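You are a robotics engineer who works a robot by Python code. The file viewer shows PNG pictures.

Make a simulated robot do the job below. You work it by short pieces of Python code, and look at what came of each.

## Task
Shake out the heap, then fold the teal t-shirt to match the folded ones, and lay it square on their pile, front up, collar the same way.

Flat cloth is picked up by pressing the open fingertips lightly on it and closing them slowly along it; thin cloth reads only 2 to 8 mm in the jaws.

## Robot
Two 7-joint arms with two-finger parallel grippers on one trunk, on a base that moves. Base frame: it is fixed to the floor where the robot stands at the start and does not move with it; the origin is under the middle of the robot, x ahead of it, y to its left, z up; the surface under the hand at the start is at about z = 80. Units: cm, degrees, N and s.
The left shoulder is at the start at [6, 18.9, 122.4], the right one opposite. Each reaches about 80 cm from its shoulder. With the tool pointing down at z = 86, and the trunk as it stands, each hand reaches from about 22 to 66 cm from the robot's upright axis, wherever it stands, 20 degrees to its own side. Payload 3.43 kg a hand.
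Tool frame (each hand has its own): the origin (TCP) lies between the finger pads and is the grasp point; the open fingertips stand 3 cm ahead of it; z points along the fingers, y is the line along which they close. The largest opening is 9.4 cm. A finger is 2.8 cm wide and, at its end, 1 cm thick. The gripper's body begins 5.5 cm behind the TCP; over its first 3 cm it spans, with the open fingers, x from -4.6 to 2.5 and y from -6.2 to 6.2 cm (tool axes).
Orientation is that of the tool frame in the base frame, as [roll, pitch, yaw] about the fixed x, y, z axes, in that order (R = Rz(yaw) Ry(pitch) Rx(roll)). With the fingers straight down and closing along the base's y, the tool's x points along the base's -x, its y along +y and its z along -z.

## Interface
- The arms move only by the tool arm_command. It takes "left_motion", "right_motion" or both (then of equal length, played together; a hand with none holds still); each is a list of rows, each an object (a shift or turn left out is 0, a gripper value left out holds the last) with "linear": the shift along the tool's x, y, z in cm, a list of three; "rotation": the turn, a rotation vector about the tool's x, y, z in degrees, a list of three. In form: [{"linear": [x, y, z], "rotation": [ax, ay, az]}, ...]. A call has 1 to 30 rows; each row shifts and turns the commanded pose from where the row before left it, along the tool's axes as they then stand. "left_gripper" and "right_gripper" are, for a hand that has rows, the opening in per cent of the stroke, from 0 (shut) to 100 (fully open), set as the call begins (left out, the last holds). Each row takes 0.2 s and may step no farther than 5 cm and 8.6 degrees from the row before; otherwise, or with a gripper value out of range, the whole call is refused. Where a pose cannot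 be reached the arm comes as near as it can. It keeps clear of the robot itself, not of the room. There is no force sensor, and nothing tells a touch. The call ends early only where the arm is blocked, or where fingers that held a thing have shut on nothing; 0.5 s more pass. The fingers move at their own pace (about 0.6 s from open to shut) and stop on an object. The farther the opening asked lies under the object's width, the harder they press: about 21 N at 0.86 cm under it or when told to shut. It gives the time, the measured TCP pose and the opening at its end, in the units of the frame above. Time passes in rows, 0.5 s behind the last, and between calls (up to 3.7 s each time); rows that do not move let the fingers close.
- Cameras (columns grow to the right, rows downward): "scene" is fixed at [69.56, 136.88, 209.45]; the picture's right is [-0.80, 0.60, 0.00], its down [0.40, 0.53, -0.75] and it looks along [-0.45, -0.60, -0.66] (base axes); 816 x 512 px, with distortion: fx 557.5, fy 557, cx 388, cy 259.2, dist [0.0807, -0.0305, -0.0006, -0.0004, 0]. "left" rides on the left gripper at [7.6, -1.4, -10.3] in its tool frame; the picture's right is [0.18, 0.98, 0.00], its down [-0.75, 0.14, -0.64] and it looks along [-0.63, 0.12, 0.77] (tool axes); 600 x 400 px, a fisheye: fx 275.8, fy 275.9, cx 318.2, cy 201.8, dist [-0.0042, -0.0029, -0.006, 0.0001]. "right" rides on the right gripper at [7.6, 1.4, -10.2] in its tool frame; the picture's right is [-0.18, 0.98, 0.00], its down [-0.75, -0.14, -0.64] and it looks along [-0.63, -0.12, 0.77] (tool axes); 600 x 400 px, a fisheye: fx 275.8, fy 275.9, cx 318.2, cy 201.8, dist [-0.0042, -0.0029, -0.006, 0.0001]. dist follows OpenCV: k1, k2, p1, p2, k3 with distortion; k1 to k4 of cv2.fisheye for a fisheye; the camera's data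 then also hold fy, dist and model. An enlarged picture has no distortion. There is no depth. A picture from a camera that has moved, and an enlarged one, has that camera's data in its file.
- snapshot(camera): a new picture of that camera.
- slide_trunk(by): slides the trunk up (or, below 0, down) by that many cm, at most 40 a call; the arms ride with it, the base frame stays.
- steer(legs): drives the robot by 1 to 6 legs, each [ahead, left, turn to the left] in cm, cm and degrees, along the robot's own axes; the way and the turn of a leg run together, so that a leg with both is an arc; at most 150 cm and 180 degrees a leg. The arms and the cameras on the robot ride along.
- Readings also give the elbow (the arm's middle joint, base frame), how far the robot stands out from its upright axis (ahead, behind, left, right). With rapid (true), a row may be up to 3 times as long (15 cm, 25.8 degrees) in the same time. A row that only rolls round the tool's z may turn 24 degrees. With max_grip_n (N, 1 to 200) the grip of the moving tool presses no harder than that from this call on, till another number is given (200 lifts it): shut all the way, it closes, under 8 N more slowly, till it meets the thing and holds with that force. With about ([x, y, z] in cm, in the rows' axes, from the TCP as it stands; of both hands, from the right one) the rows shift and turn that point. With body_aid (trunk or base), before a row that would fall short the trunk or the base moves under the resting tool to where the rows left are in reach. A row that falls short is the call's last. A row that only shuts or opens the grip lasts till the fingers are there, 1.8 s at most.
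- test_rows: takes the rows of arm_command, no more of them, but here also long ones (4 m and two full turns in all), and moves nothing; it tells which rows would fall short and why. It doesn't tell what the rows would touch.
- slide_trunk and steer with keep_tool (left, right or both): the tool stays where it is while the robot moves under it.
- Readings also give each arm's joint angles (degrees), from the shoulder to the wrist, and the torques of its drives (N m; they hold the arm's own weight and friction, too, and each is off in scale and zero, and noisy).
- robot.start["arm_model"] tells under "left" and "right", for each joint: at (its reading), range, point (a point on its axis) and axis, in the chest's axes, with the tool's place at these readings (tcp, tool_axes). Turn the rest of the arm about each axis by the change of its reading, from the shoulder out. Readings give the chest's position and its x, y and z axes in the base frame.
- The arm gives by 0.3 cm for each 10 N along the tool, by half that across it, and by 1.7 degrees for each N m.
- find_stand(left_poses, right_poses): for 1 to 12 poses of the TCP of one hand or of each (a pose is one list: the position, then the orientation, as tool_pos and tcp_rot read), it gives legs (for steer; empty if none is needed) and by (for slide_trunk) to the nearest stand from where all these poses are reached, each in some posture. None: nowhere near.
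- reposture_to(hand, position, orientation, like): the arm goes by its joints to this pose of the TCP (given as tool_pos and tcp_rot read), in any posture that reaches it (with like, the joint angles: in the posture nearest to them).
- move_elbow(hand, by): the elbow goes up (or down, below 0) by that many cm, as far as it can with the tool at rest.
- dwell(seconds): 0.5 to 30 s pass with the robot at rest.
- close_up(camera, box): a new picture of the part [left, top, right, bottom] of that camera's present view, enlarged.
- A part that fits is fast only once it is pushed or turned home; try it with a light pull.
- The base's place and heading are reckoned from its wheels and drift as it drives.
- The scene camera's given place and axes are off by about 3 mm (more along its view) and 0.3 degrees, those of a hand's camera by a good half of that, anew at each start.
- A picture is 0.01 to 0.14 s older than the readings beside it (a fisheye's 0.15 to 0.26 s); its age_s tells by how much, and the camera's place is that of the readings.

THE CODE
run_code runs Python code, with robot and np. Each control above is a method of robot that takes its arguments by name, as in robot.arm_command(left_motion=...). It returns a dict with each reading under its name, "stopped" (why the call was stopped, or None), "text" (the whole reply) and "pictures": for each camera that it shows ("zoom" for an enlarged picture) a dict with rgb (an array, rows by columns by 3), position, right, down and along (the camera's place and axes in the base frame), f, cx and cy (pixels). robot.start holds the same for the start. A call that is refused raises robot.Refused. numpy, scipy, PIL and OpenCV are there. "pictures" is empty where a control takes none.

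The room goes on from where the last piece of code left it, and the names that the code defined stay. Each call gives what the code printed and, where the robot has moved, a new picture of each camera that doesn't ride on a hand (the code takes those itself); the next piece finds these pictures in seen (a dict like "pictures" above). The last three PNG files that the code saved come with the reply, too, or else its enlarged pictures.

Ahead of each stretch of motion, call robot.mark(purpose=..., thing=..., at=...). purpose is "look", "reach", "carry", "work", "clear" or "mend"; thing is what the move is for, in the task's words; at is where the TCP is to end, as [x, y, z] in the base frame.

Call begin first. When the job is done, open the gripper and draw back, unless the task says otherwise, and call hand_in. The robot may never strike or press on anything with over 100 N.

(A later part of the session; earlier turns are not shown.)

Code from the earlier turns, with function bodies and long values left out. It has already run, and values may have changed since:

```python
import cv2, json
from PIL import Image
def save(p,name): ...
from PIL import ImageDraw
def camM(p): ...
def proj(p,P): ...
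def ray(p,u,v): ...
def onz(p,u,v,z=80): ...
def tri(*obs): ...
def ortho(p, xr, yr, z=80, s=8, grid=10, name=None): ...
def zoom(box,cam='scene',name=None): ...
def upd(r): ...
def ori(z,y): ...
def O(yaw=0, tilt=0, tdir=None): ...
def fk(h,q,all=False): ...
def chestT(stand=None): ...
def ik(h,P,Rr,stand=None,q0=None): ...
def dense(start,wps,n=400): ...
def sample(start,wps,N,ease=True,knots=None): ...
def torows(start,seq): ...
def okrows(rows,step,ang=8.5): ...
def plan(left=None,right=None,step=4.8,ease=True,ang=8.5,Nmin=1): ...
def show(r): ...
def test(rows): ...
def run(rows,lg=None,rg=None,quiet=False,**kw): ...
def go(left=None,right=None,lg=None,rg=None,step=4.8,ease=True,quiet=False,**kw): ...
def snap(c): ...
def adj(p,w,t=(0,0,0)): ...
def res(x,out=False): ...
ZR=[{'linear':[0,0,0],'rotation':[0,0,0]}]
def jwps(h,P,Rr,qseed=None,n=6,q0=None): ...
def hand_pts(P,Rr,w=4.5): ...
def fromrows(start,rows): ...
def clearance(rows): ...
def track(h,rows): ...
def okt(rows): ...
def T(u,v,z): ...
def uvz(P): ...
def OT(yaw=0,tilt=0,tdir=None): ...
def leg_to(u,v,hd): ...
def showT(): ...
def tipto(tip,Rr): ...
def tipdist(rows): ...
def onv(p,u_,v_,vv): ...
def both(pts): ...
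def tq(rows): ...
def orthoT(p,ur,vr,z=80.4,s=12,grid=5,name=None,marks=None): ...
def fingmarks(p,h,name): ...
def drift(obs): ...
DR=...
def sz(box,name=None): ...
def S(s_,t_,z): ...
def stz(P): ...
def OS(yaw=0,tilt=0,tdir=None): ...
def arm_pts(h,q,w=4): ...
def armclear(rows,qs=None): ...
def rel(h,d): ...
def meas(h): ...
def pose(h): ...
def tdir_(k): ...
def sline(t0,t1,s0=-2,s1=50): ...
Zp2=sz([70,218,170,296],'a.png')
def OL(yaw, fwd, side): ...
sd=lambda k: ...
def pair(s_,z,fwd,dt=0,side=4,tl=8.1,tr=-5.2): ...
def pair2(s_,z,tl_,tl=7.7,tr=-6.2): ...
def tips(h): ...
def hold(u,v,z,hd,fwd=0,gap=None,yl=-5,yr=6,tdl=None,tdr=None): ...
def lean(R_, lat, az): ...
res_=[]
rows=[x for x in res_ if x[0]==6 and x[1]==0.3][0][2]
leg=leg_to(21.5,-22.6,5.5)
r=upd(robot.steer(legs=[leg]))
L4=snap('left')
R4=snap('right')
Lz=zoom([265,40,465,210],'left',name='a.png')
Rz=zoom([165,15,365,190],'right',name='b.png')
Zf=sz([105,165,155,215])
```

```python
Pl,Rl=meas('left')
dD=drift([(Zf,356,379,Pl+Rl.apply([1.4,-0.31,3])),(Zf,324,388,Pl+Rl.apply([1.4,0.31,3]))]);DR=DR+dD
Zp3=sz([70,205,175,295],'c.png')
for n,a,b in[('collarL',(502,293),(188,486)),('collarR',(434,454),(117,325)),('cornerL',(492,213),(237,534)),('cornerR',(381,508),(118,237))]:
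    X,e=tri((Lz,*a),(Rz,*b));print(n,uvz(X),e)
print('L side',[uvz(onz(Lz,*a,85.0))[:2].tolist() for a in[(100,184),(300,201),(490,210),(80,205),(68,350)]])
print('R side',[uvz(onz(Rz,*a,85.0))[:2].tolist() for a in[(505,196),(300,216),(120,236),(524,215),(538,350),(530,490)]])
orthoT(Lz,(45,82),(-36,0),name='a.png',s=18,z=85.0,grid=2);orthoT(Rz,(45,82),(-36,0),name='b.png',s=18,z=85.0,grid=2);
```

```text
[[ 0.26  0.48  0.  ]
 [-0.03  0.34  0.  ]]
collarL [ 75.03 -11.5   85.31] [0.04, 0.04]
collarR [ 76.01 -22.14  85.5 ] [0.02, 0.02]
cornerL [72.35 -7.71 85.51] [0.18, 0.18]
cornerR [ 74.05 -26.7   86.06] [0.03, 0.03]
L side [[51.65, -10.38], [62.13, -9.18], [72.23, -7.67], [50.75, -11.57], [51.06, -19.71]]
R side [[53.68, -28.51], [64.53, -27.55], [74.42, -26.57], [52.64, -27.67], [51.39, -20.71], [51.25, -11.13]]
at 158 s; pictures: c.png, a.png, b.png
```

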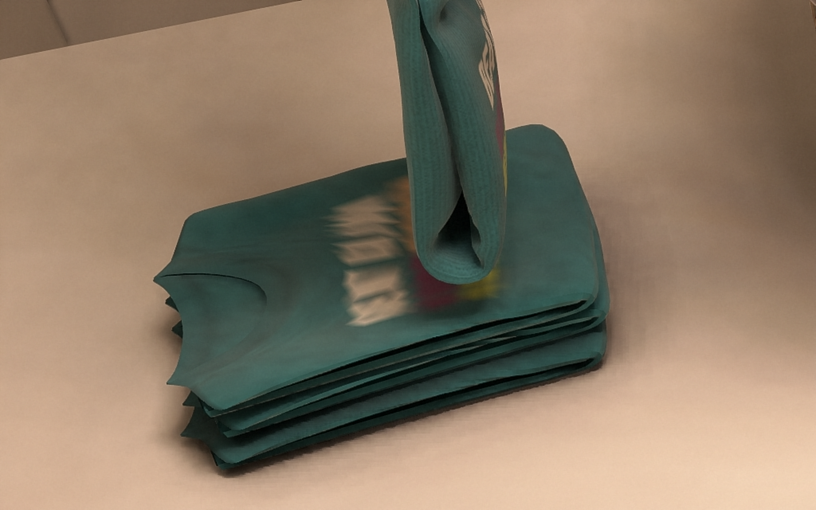

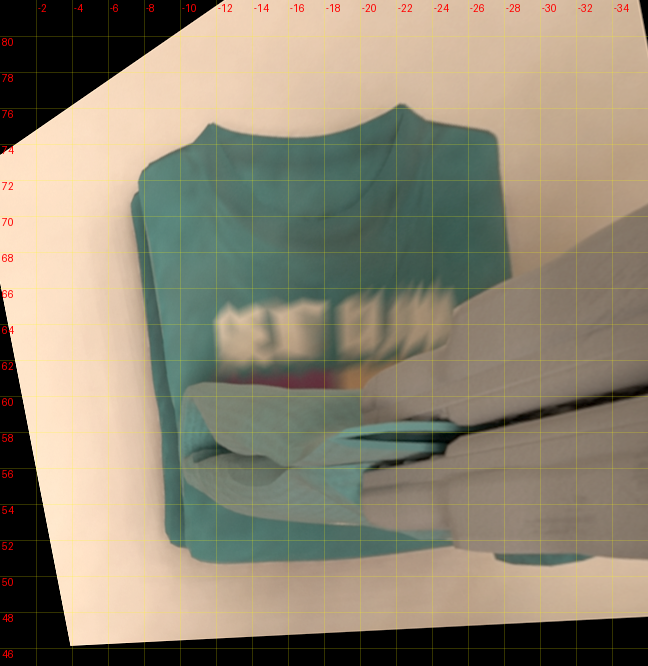

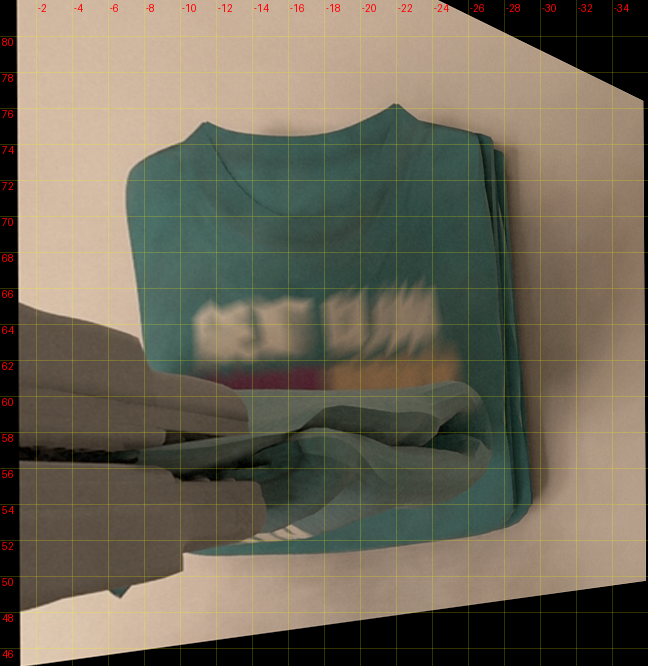

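```python
PO=np.array([51.4,-19.35]);PH=6.0
def Pp(a,b,z):
    h=np.radians(PH);return T(PO[0]+a*np.cos(h)-b*np.sin(h),PO[1]+a*np.sin(h)+b*np.cos(h),z)
def abz(P):
    h=np.radians(PH);q=uvz(P);d=q[:2]-PO;return np.array([d[0]*np.cos(h)+d[1]*np.sin(h),-d[0]*np.sin(h)+d[1]*np.cos(h),q[2]]).round(2)
print('tips',abz(tips('left')),abz(tips('right')))
for a,b in[((455,270),(195,203)),((458,283),(200,196)),((417,250),(262,220)),((460,197),(161,305))]:
    X,e=tri((Zp3,*a),(Lz,*b));print(abz(X),e)
for z in(90,91,92): print(z,abz(onz(Lz,200,197,z)),abz(onz(Rz,432,223,z)),abz(onz(Zp3,458,281,z)))
```

```text
tips [  3.49   9.4  109.9 ] [  3.23  -5.91 109.97]
[ 6.32  9.56 90.24] [0.57, 0.57]
[ 6.51  9.68 89.39] [0.48, 0.48]
[ 8.45  9.62 92.42] [0.09, 0.09]
[ 5.03  5.53 92.28] [0.47, 0.47]
90 [ 5.96  9.77 90.  ] [ 4.91 -9.23 90.  ] [ 6.9  10.27 90.  ]
91 [ 5.88  9.98 91.  ] [ 4.84 -9.38 91.  ] [ 6.79 11.63 91.  ]
92 [ 5.78 10.19 92.  ] [ 4.76 -9.52 92.  ] [ 6.68 12.99 92.  ]
at 158 s; pictures: none, as the robot has not moved
```

```python
def holdP(a,b,z,dh=0,fwd=0):
    q=uvz(Pp(a,b,z));return hold(q[0],q[1],z,PH+dh,fwd,yl=-3,yr=3)
PP=[holdP(0.2,1.5,109,-1),holdP(-1.8,1.3,106.0,-1),holdP(2.5,1.2,104,-1.3),holdP(8.3,0.9,100.5,-2,-2),holdP(13.2,0.5,95.7,-2.5,-5)]
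rows=plan(left=[p[0] for p in PP],right=[p[1] for p in PP],step=1.9);print(armclear(rows))
if okt(rows):
    robot.mark(purpose='carry',thing='folded teal t-shirt, onto the pile',at=[float(x) for x in Pp(18.5,7.6,91)])
    run(rows);showT()
    L4=snap('left');R4=snap('right')
    Lz=zoom([130,10,430,240],'left',name='a.png');Rz=zoom([200,10,500,240],'right',name='b.png');Zp3=sz([65,195,180,300],'c.png')
```

```text
end q {'left': array([-16.1,  37.1,  21.2,  92.2,   2. ,  34.4, -80.2]), 'right': array([-15.8,  38.4,  17.8,  95.7,   3. ,  32.9, -78.2])}
[4.2 4.3 4.3 4.2 4.3 4.3 4.3 4.2 4.3 4.2 4.3 4.3 4.2 4.2 4.2 4.2 4.3 4.2]
18 rows: every row is in reach
t 161.6 stopped None
  left [58.69, -28.02, 98.74] [-175.1, 0.3, 74.0] grip 0.62 q [-16.1, 36.0, 22.2, 92.6, 2.2, 33.9, -80.2]
  right [55.32, -42.92, 98.69] [175.0, 0.4, -100.1] grip 0.68 q [-15.9, 37.4, 19.0, 95.6, 3.0, 32.8, -78.3]
base [ 21.36 -21.51   0.  ] 5.06 chest z 122.88 L [ 64.26 -10.02  98.74] R [ 65.3  -25.26  98.69]
at 162 s; pictures: scene, a.png, b.png, c.png
```

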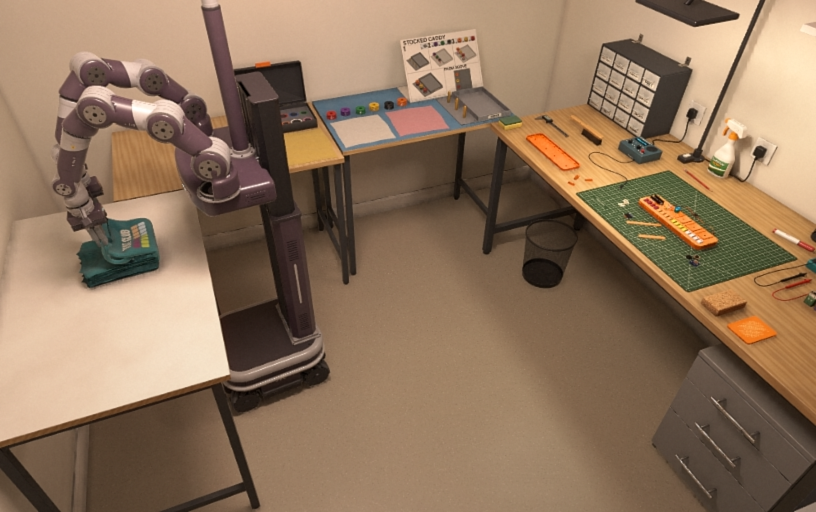

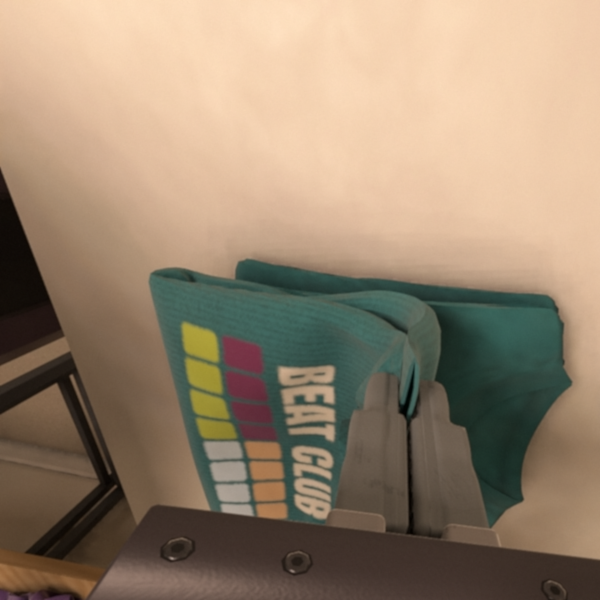

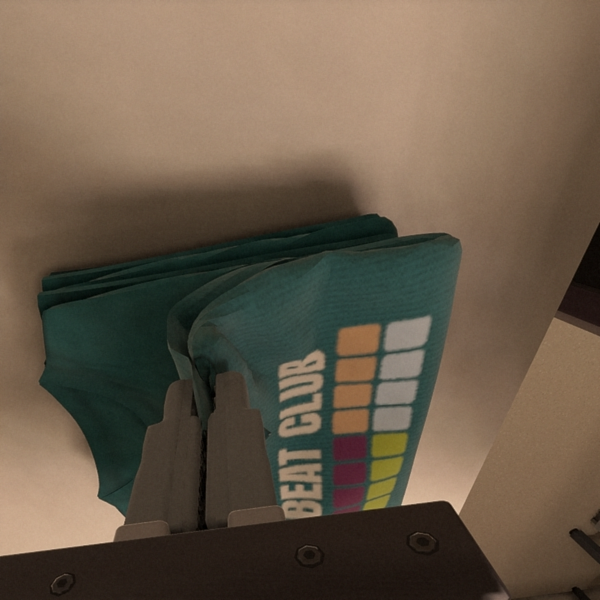

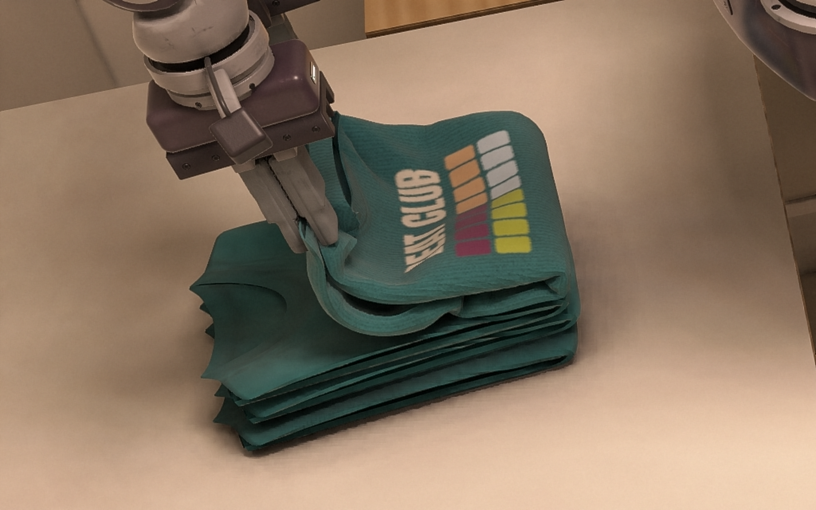

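```python
X,e=tri((Zp3,571,278),(Lz,151,275));print('foldL',abz(X),e)
X,e=tri((Zp3,532,118),(Rz,459,240));print('foldR',abz(X),e)
for n,a,b,c in[('yellow corner',(529,251),(183,322),None),('blue corner',(506,131),None,(431,316)),('junction',(492,197),(203,438),(374,433))]:
    ob=[(Zp3,*a)]+([(Lz,*b)] if b else [])+([(Rz,*c)] if c else []);X,e=tri(*ob);print(n,abz(X),e)
print('pile collar',abz(tri((Lz,572,381),(Rz,99,497))[0]),abz(tri((Lz,523,500),(Rz,39,381))[0]))
print(abz(onz(Lz,151,275,87.3)),abz(onz(Rz,459,240,87.3)),abz(onz(Lz,250,284,87.3)),abz(onz(Rz,330,251,87.8)))
orthoT(Lz,(45,82),(-36,0),name='a.png',s=18,z=87.5,grid=2);orthoT(Rz,(45,82),(-36,0),name='b.png',s=18,z=87.5,grid=2);
```

```text
foldL [-0.58  9.64 87.85] [0.15, 0.15]
foldR [-0.71 -9.49 88.21] [0.35, 0.35]
yellow corner [ 1.53  7.93 89.64] [0.02, 0.02]
blue corner [ 1.06 -6.56 89.75] [0.23, 0.23]
junction [ 2.58  0.92 89.93] [0.34, 1.38, 1.08]
pile collar [24.25  5.33 84.94] [24.19 -5.48 85.07]
[-1.12  9.4  87.3 ] [-0.88 -9.18 87.3 ] [ 4.41  9.55 87.3 ] [  5.99 -10.07  87.8 ]
at 162 s; pictures: a.png, b.png
```

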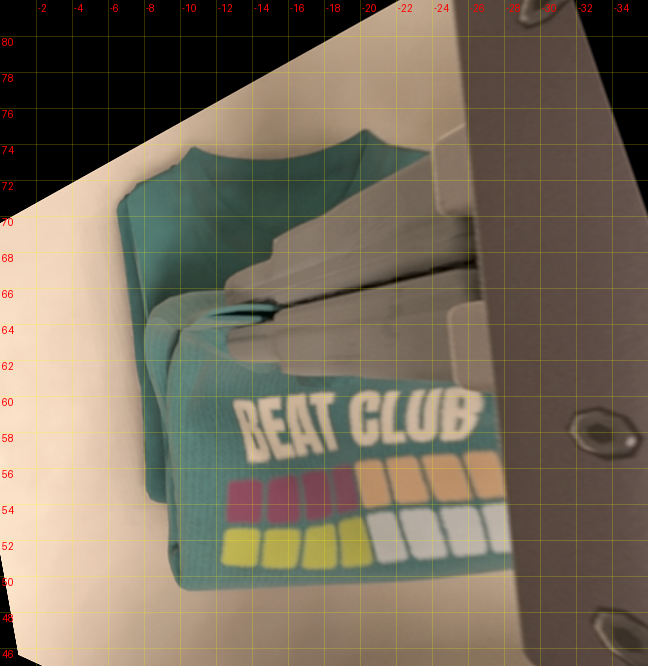

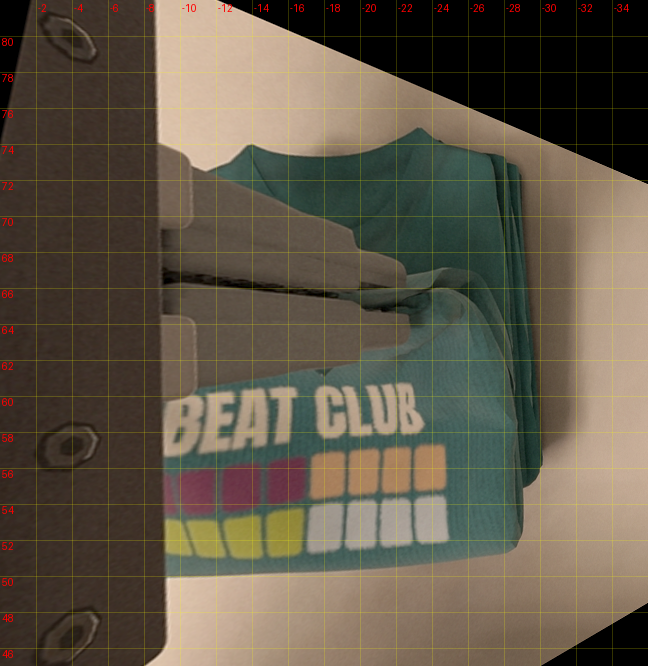

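```python
PP=[holdP(16.3,0.3,92.3,-2,-8),holdP(18.0,0.1,89.3,-1.5,-10)]
rows=plan(left=[p[0] for p in PP],right=[p[1] for p in PP],step=1.5)
if okt(rows):
    run(rows);showT()
    Lz=zoom([30,10,430,260],'left',name='a.png');Rz=zoom([200,10,600,260],'right',name='b.png');Zp3=sz([60,200,175,300],'c.png')
```

```text
7 rows: every row is in reach
t 163.4 stopped None
  left [63.52, -29.19, 92.23] [-170.1, 0.3, 74.8] grip 0.62 q [-14.1, 56.1, 17.0, 72.8, 3.0, 43.7, -81.8]
  right [60.29, -44.1, 92.22] [170.1, 0.6, -99.2] grip 0.68 q [-13.5, 57.0, 14.4, 75.6, 3.6, 42.5, -81.8]
base [ 21.36 -21.51   0.  ] 5.06 chest z 122.88 L [69.22 -9.75 92.23] R [ 70.4  -24.96  92.22]
at 164 s; pictures: scene, a.png, b.png, c.png
```

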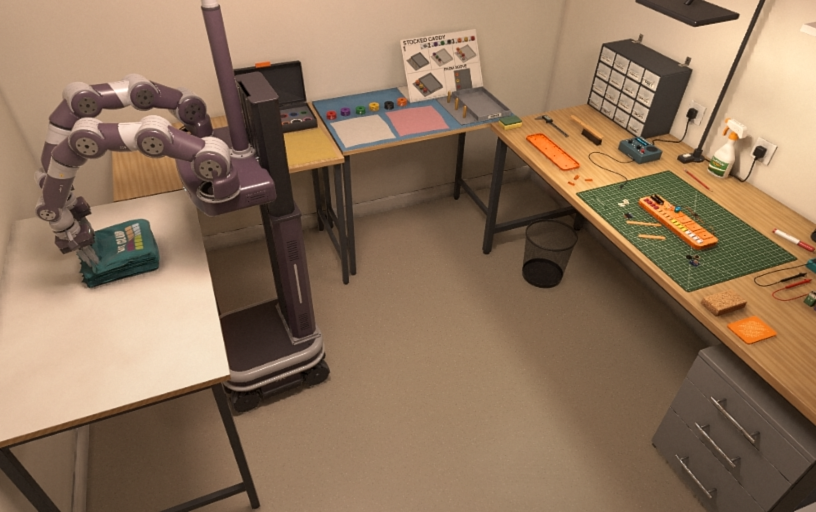

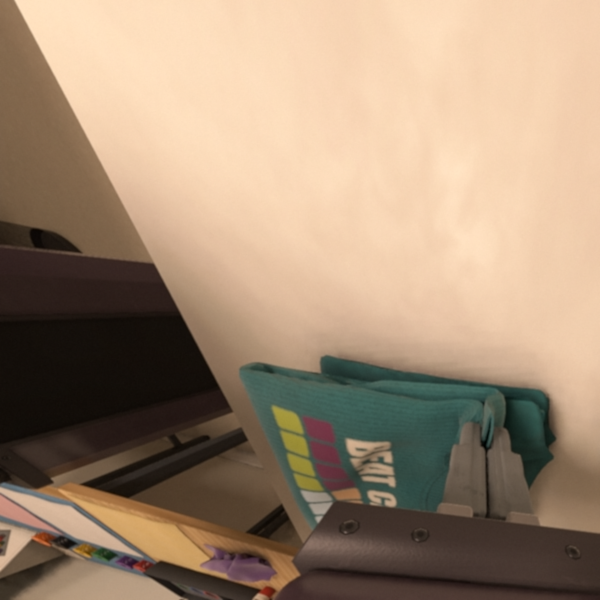

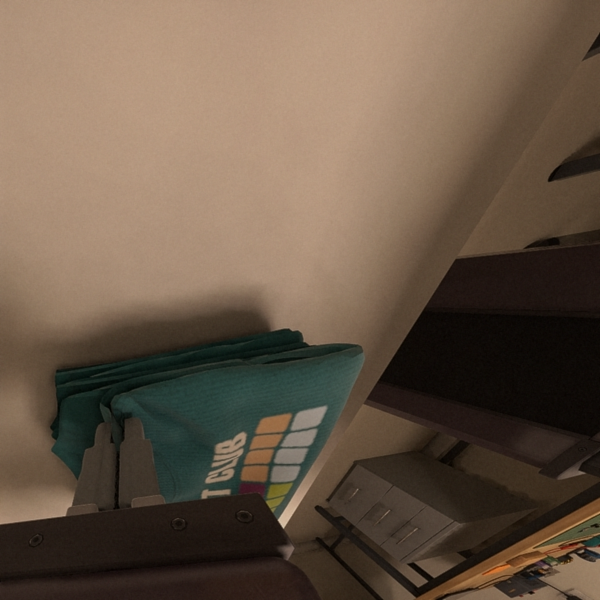

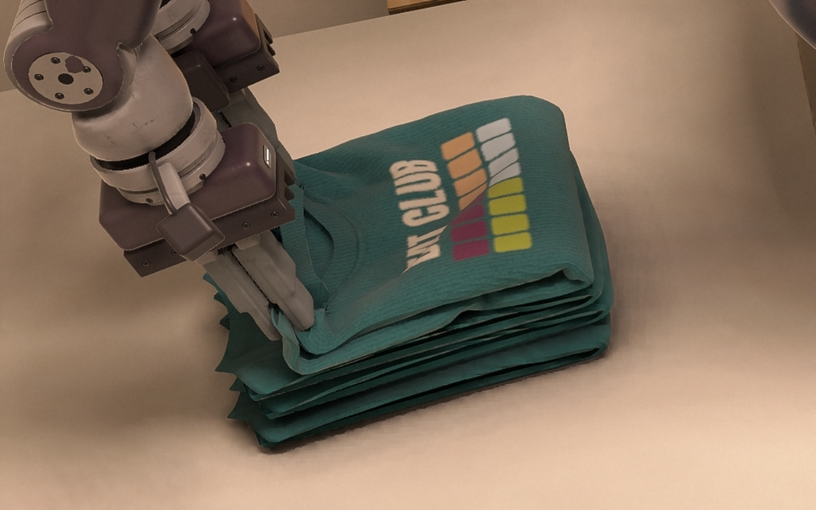

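```python
X,e=tri((Zp3,592,272),(Lz,240,372));print('foldL',abz(X),e)
X,e=tri((Zp3,553,102),(Rz,363,349));print('foldR',abz(X),e)
for n,a,b,c in[('yellow corner',(531,248),(273,405),None),('blue corner',(509,119),None,(326,406))]:
    ob=[(Zp3,*a)]+([(Lz,*b)] if b else [])+([(Rz,*c)] if c else []);X,e=tri(*ob);print(n,abz(X),e)
print(abz(onz(Lz,240,372,87.3)),abz(onz(Rz,363,349,87.3)),abz(tips('left')),abz(tips('right')))
sz([80,228,125,278],'a.png');zoom([250,90,390,230],'left',name='b.png');zoom([250,90,390,230],'right',name='c.png');
```

```text
foldL [ 0.18  9.46 87.81] [0.37, 0.37]
foldR [-0.13 -9.5  88.07] [0.3, 0.3]
yellow corner [ 3.37  7.93 89.51] [0.04, 0.04]
blue corner [ 2.8  -6.58 89.64] [0.26, 0.26]
[-1.02  8.93 87.3 ] [-0.69 -9.13 87.3 ] [18.22  7.71 89.27] [17.8  -7.55 89.26]
at 164 s; pictures: a.png, b.png, c.png
```

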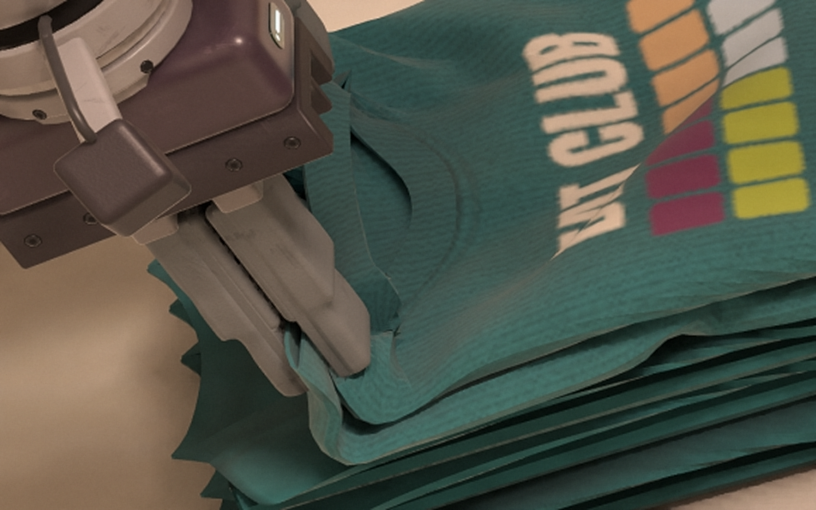

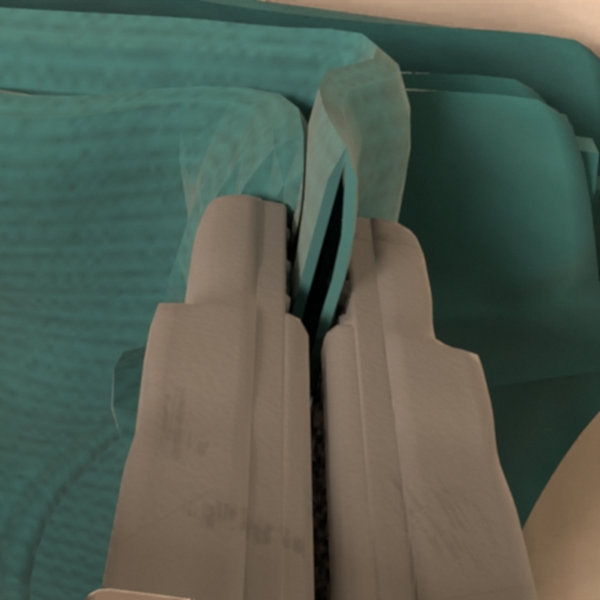

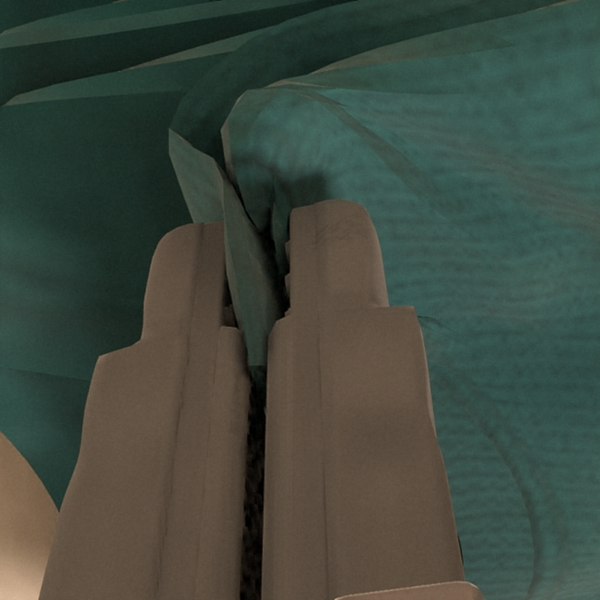

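```python
Zn=sz([85,232,135,272],'a.png')
Ln=zoom([150,110,330,260],'left',name='b.png');Rn=zoom([310,110,490,260],'right',name='c.png')
for z in(88,88.7,89.4): print(z,'neck seam',abz(onz(Zp3,357,245,z)),'neck edge',abz(onz(Zp3,333,248,z)),'text top',abz(onz(Zp3,397,200,z)))
p=adj(Zp2,(0,0,0),dD)
print('pile: neck edge',abz(onz(p,261,262,85.5)),'seam',abz(onz(p,298,262,85.5)),'text top',abz(onz(p,343,205,85.5)),'print low',abz(onz(p,528,230,85.5)))
```

```text
88 neck seam [13.78  0.39 88.  ] neck edge [15.23 -0.   88.  ] text top [10.83 -3.42 88.  ]
88.7 neck seam [13.66  1.38 88.7 ] neck edge [15.11  1.   88.7 ] text top [10.74 -2.41 88.7 ]
89.4 neck seam [13.54  2.38 89.4 ] neck edge [14.98  2.   89.4 ] text top [10.63 -1.39 89.4 ]
pile: neck edge [17.86  0.87 85.5 ] seam [16.15  1.73 85.5 ] text top [13.55 -2.07 85.5 ] print low [ 5.14  4.45 85.5 ]
at 164 s; pictures: a.png, b.png, c.png
```

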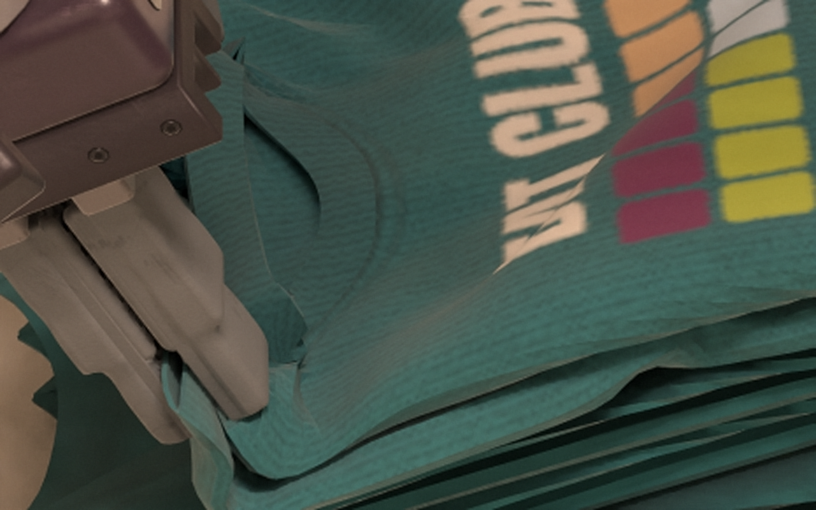

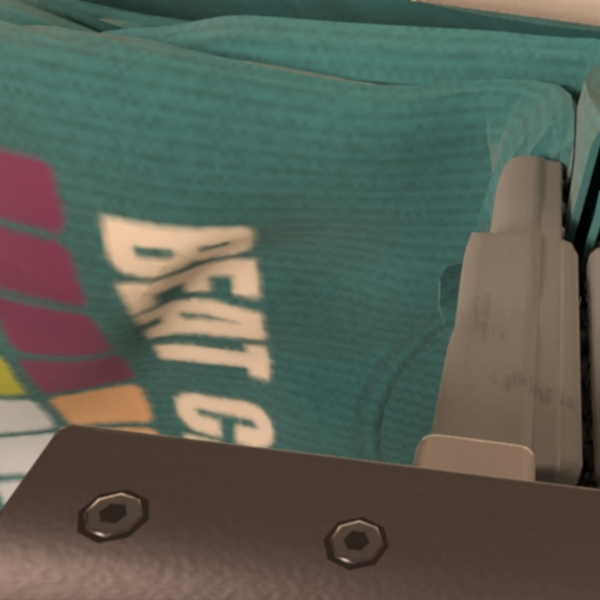

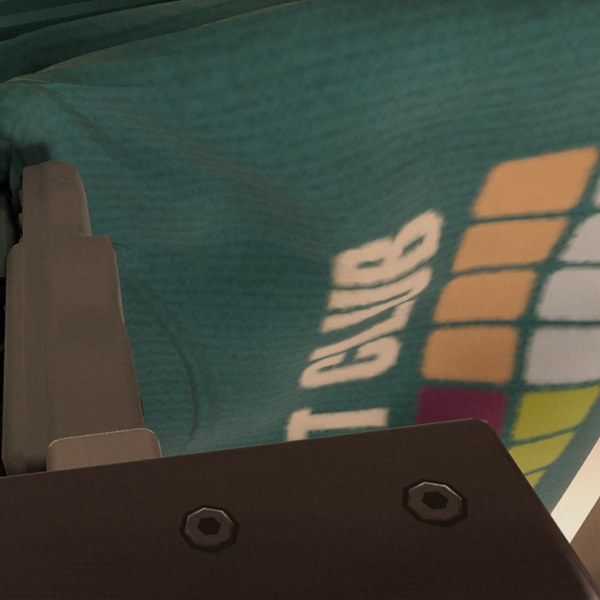

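```python
robot.mark(purpose='mend',thing='folded teal t-shirt, whose halves have rolled against each other',at=[float(x) for x in Pp(16.6,7.7,92)])
PP=[holdP(15.5,0.3,93.5,-2,-7),holdP(10.5,0.7,99,-2,-3),holdP(4,1.1,104.3,-1.3),holdP(-1.5,1.3,107.3,-1),holdP(-3.7,1.3,107.0,-1)]
rows=plan(left=[p[0] for p in PP],right=[p[1] for p in PP],step=2.4)
if okt(rows):
    run(rows,quiet=True)
    PP=[holdP(-3.2,1.3,106.0,-1),holdP(0.7,1.2,104.3,-1.3),holdP(6.4,0.9,100.7,-2,-2),holdP(11.3,0.5,96,-2.3,-5),holdP(14.5,0.3,92.3,-2,-8),holdP(16.2,0.1,89.0,-1.2,-11)]
    rows=plan(left=[p[0] for p in PP],right=[p[1] for p in PP],step=1.9)
    if okt(rows):
        run(rows);showT()
Lz=zoom([30,10,430,260],'left',name='a.png');Rz=zoom([200,10,600,260],'right',name='b.png');Zp3=sz([60,200,175,300],'c.png')
```

```text
15 rows: every row is in reach
18 rows: every row is in reach
t 171.3 stopped None
  left [61.83, -28.84, 91.9] [-168.9, 0.2, 75.1] grip 0.62 q [-14.6, 53.7, 20.1, 74.6, 3.5, 42.3, -81.5]
  right [58.61, -43.76, 91.92] [168.7, 0.7, -99.0] grip 0.68 q [-13.9, 54.5, 17.7, 77.2, 4.3, 41.5, -82.3]
base [ 21.36 -21.51   0.  ] 5.06 chest z 122.89 L [67.5 -9.9 91.9] R [ 68.7  -25.12  91.92]
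at 171 s; pictures: scene, a.png, b.png, c.png
```

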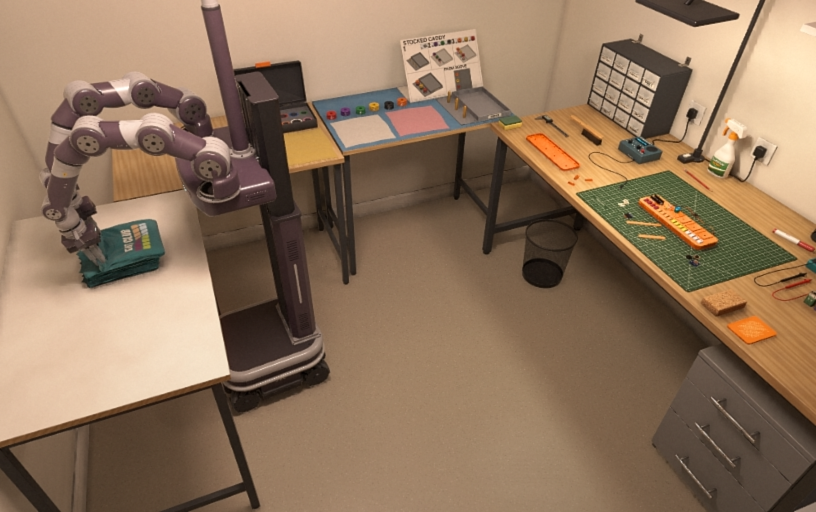

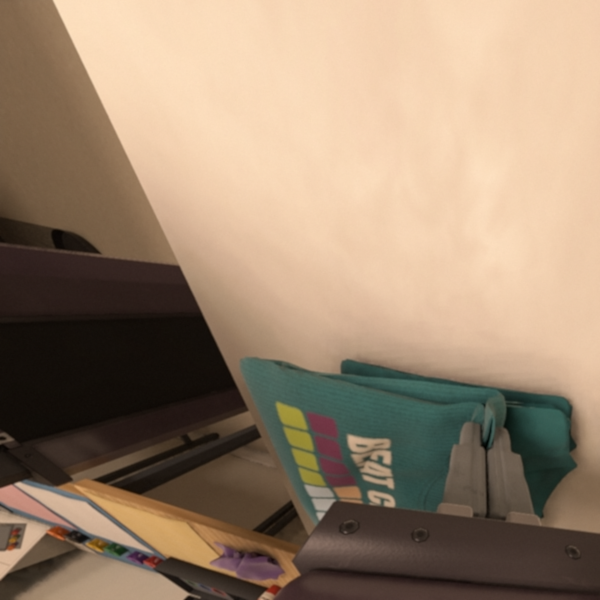

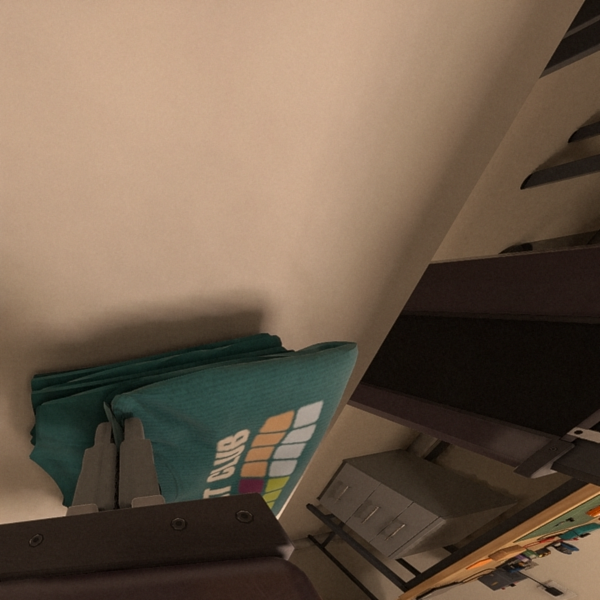

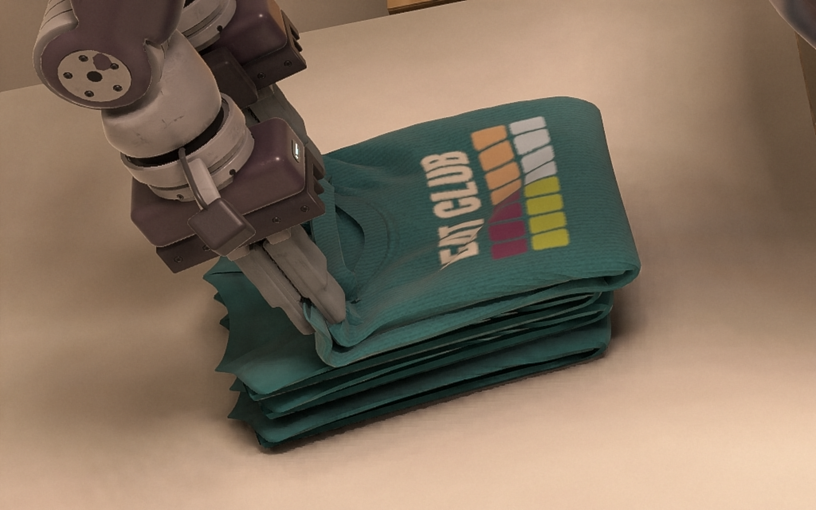

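```python
Zp4=sz([60,200,175,300],'Zp4.png')
L4=snap('left'); R4=snap('right')
save(L4,'L4.png'); save(R4,'R4.png')
for (a,b) in [((Zp3,639,265),(Lz,241,361)),((Zp3,590,100),(Rz,357,346))]:
    X,e=tri(a,b); print(abz(X),e)
print(abz(tips('left')),abz(tips('right')))
```

```text
[-2.59  9.64 87.09] [0.07, 0.07]
[-2.46 -9.52 87.4 ] [0.33, 0.33]
[16.43  7.75 88.96] [16.01 -7.52 88.98]
at 171 s; pictures: Zp4.png, L4.png, R4.png
```

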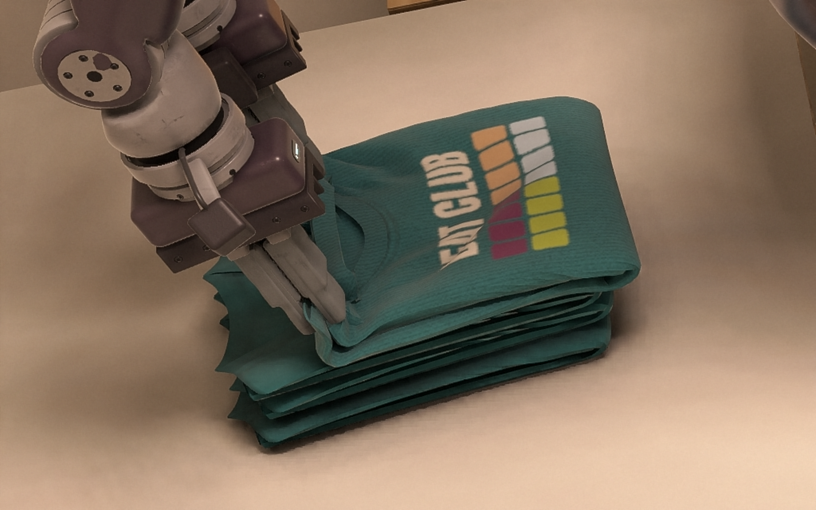

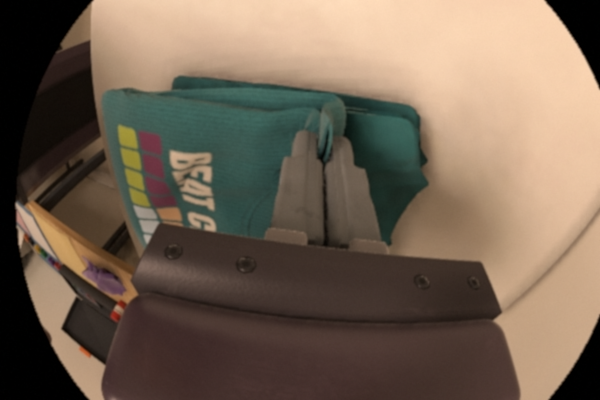

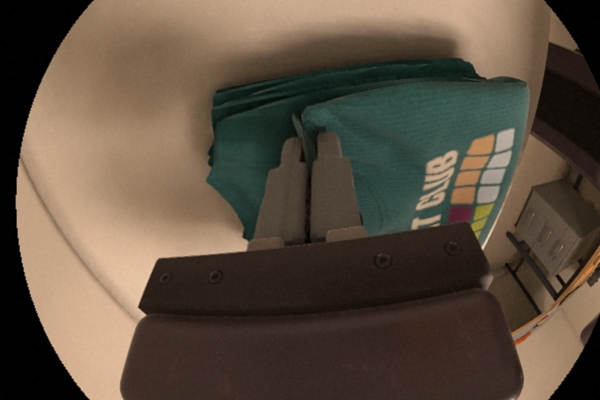

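```python
w1=holdP(17.4,0.1,87.9,-1.0,-11)
rows=plan(left=[w1[0]],right=[w1[1]],step=1.0)
print(len(rows['left']),okt(rows))
robot.mark(purpose='carry',thing='teal t-shirt',at=[float(x) for x in w1[0][0]])
r=run(rows)
w2=holdP(18.0,0.1,89.6,-1.0,-11); w3=holdP(19.3,0.1,93.5,-1.0,-9)
rows=plan(left=[w2[0],w3[0]],right=[w2[1],w3[1]],step=1.6)
rows={h:[ZR,ZR]+v for h,v in rows.items()} if isinstance(ZR,dict) else {h:ZR+ZR+v for h,v in rows.items()}
print(len(rows['left']),okt(rows))
robot.mark(purpose='clear',thing='teal t-shirt',at=[float(x) for x in w3[0][0]])
r=run(rows,lg=20,rg=20)
Zp5=sz([60,200,175,300],'Zp5.png')
L5=snap('left'); R5=snap('right')
save(L5,'L5.png'); save(R5,'R5.png')
```

```text
2 rows: every row is in reach
2 True
t 172.3 stopped None
  left [62.88, -28.96, 91.01] [-168.7, 0.9, 75.7] grip 0.68 q [-13.8, 57.0, 18.9, 71.1, 4.4, 43.8, -82.5]
  right [59.75, -43.98, 90.86] [169.1, 0.5, -98.5] grip 0.68 q [-13.7, 58.1, 16.5, 73.4, 3.6, 42.6, -82.4]
7 rows: every row is in reach
7 True
t 174.4 stopped None
  left [64.69, -29.39, 96.36] [-171.3, 0.5, 75.2] grip 1.89 q [-13.7, 51.0, 17.1, 72.9, 2.8, 47.3, -81.5]
  right [61.64, -44.3, 96.44] [171.0, 0.3, -98.9] grip 1.89 q [-13.4, 52.3, 14.3, 74.6, 2.7, 47.5, -81.3]
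at 174 s; pictures: scene, Zp5.png, L5.png, R5.png
```

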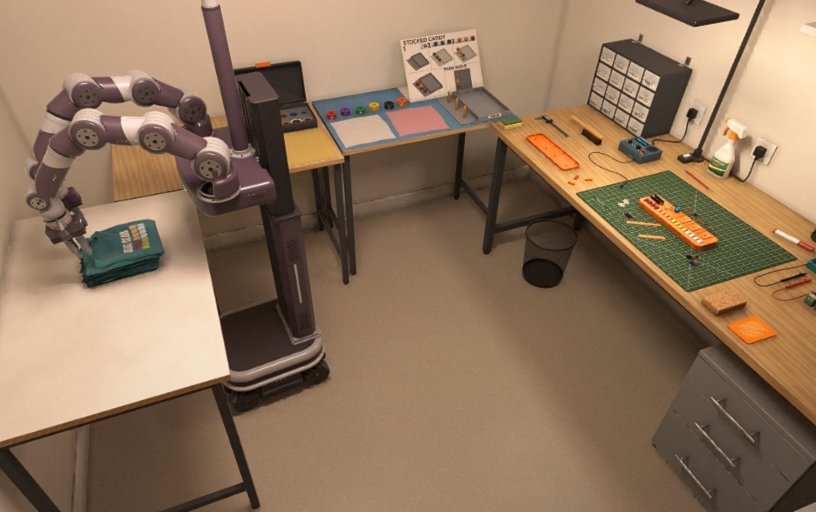

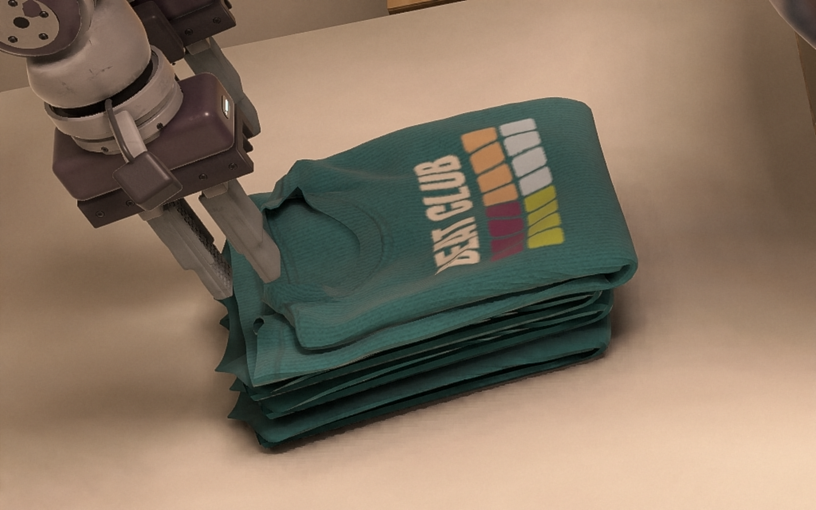

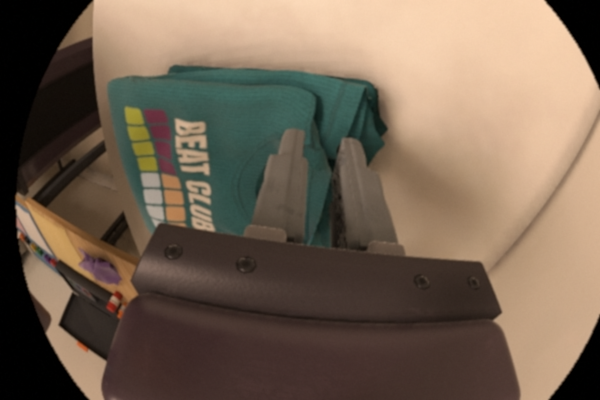

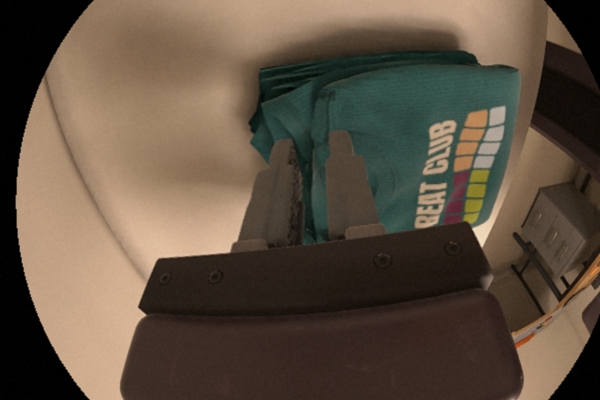

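```python
Zq=sz([72,222,132,282],'Zq.png')
Lq=zoom([220,50,420,250],'left','Lq.png')
Rq=zoom([220,45,420,245],'right','Rq.png')
```

```text
at 174 s; pictures: Zq.png, Lq.png, Rq.png
```

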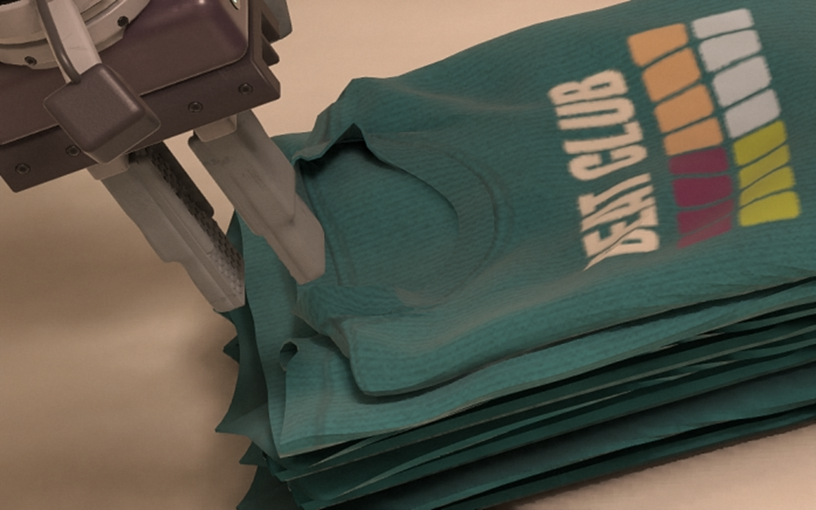

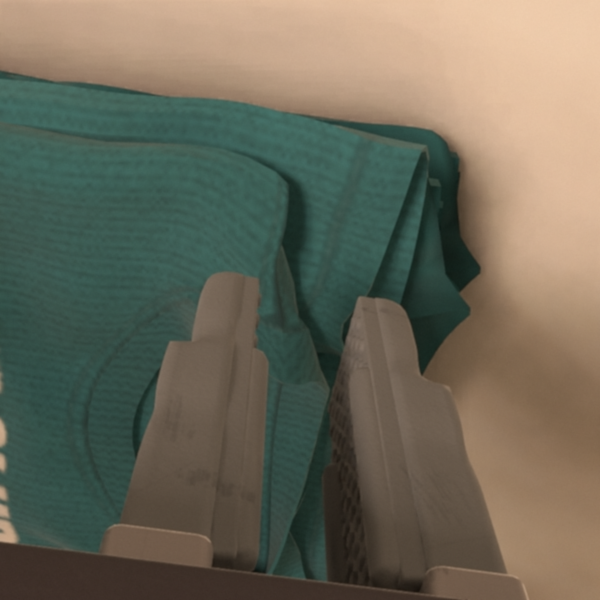

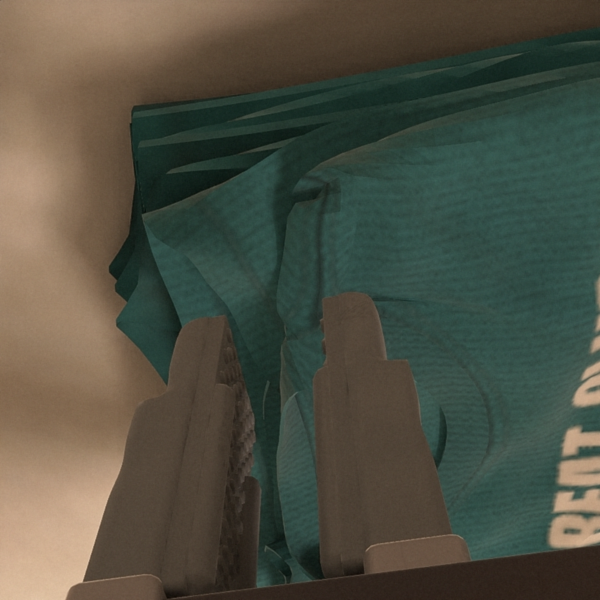

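```python
for n,ob in [('Lsh',((Zq,362,392),(Lq,287,183))),('Lhem',((Zq,280,456),(Lq,427,150))),('Lcol',((Zq,297,312),(Lq,328,385))),('Rsh',((Zq,355,78),(Rq,305,178))),('Rcol',((Zq,297,160),(Rq,283,400))),('neck',((Zq,497,215),(Lq,85,420),(Rq,490,410))),('Lsh2',((Zq,350,355),(Lq,280,245))),
 ('foldL',((Zp5,636,265),(L5,110,80))),('foldR',((Zp5,582,101),(R5,517,68)))]:
    X,e=tri(*ob); print(n,abz(X),e)
for z in (86,87,88): print(z,abz(onz(Rq,143,213,z)),abz(onz(Rq,305,178,z)),abz(onz(Rq,283,400,z)),abz(onz(Zq,355,78,z)))
```

```text
Lsh [18.16  9.08 87.6 ] [0.09, 0.09]
Lhem [21.58 10.22 86.63] [0.17, 0.17]
Lcol [20.06  2.97 87.55] [0.18, 0.18]
Rsh [17.04 -9.89 88.68] [0.81, 0.81]
Rcol [19.07 -4.12 89.6 ] [0.42, 0.42]
neck [12.16 -0.24 87.37] [0.16, 0.28, 0.14]
Lsh2 [18.22  7.67 88.36] [0.1, 0.1]
foldL [-2.41  9.78 87.26] [0.06, 0.06]
foldR [-1.9  -9.94 87.2 ] [0.35, 0.35]
86 [22.26 -8.94 86.  ] [17.5  -8.96 86.  ] [19.36 -1.71 86.  ] [ 16.75 -14.17  86.  ]
87 [22.16 -9.24 87.  ] [17.63 -9.25 87.  ] [19.4  -2.36 87.  ] [ 16.57 -12.65  87.  ]
88 [22.05 -9.55 88.  ] [17.76 -9.56 88.  ] [19.43 -3.01 88.  ] [ 16.39 -11.13  88.  ]
at 174 s; pictures: none, as the robot has not moved
```

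```python
def orthoP(p,ar,br,z,s=20,grid=2,name=None,gam=0.7):
    W=int((br[1]-br[0])*s);H=int((ar[1]-ar[0])*s)
    jj,ii=np.meshgrid(np.arange(W),np.arange(H))
    aa=ar[1]-ii.ravel()/s;bb=br[1]-jj.ravel()/s
    O0=Pp(0,0,z);A=Pp(1,0,z)-O0;B=Pp(0,1,z)-O0
    P=O0+aa[:,None]*A+bb[:,None]*B
    uv=proj(p,P).astype(np.float32).reshape(H,W,2)
    im=cv2.remap(p['rgb'],uv[...,0],uv[...,1],cv2.INTER_CUBIC)
    im=(255*(im/255.)**gam).astype(np.uint8)
    I=Image.fromarray(im);d=ImageDraw.Draw(I,'RGBA')
    if grid:
        for x in np.arange(np.ceil(ar[0]/grid)*grid,ar[1],grid):
            d.line([(0,(ar[1]-x)*s),(W,(ar[1]-x)*s)],fill=(255,255,0,35));d.text((2,(ar[1]-x)*s),'%g'%x,fill=(255,0,0))
        for y in np.arange(np.ceil(br[0]/grid)*grid,br[1],grid):
            d.line([((br[1]-y)*s,0),((br[1]-y)*s,H)],fill=(255,255,0,35));d.text(((br[1]-y)*s+2,2),'%g'%y,fill=(255,0,0))
    if name:I.save(name)
    return I
orthoP(Zp5,(-5,28),(-15,15),87.4,s=24,name='o1.png')
Lw=zoom([95,50,400,255],'left','tmp.png'); Rw=zoom([235,35,535,235],'right','tmp.png')
orthoP(Lw,(-5,28),(-15,15),87.4,s=24,name='o2.png')
orthoP(Rw,(-5,28),(-15,15),87.4,s=24,name='o3.png')
```

```text
at 174 s; pictures: tmp.png, o2.png, o3.png
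```

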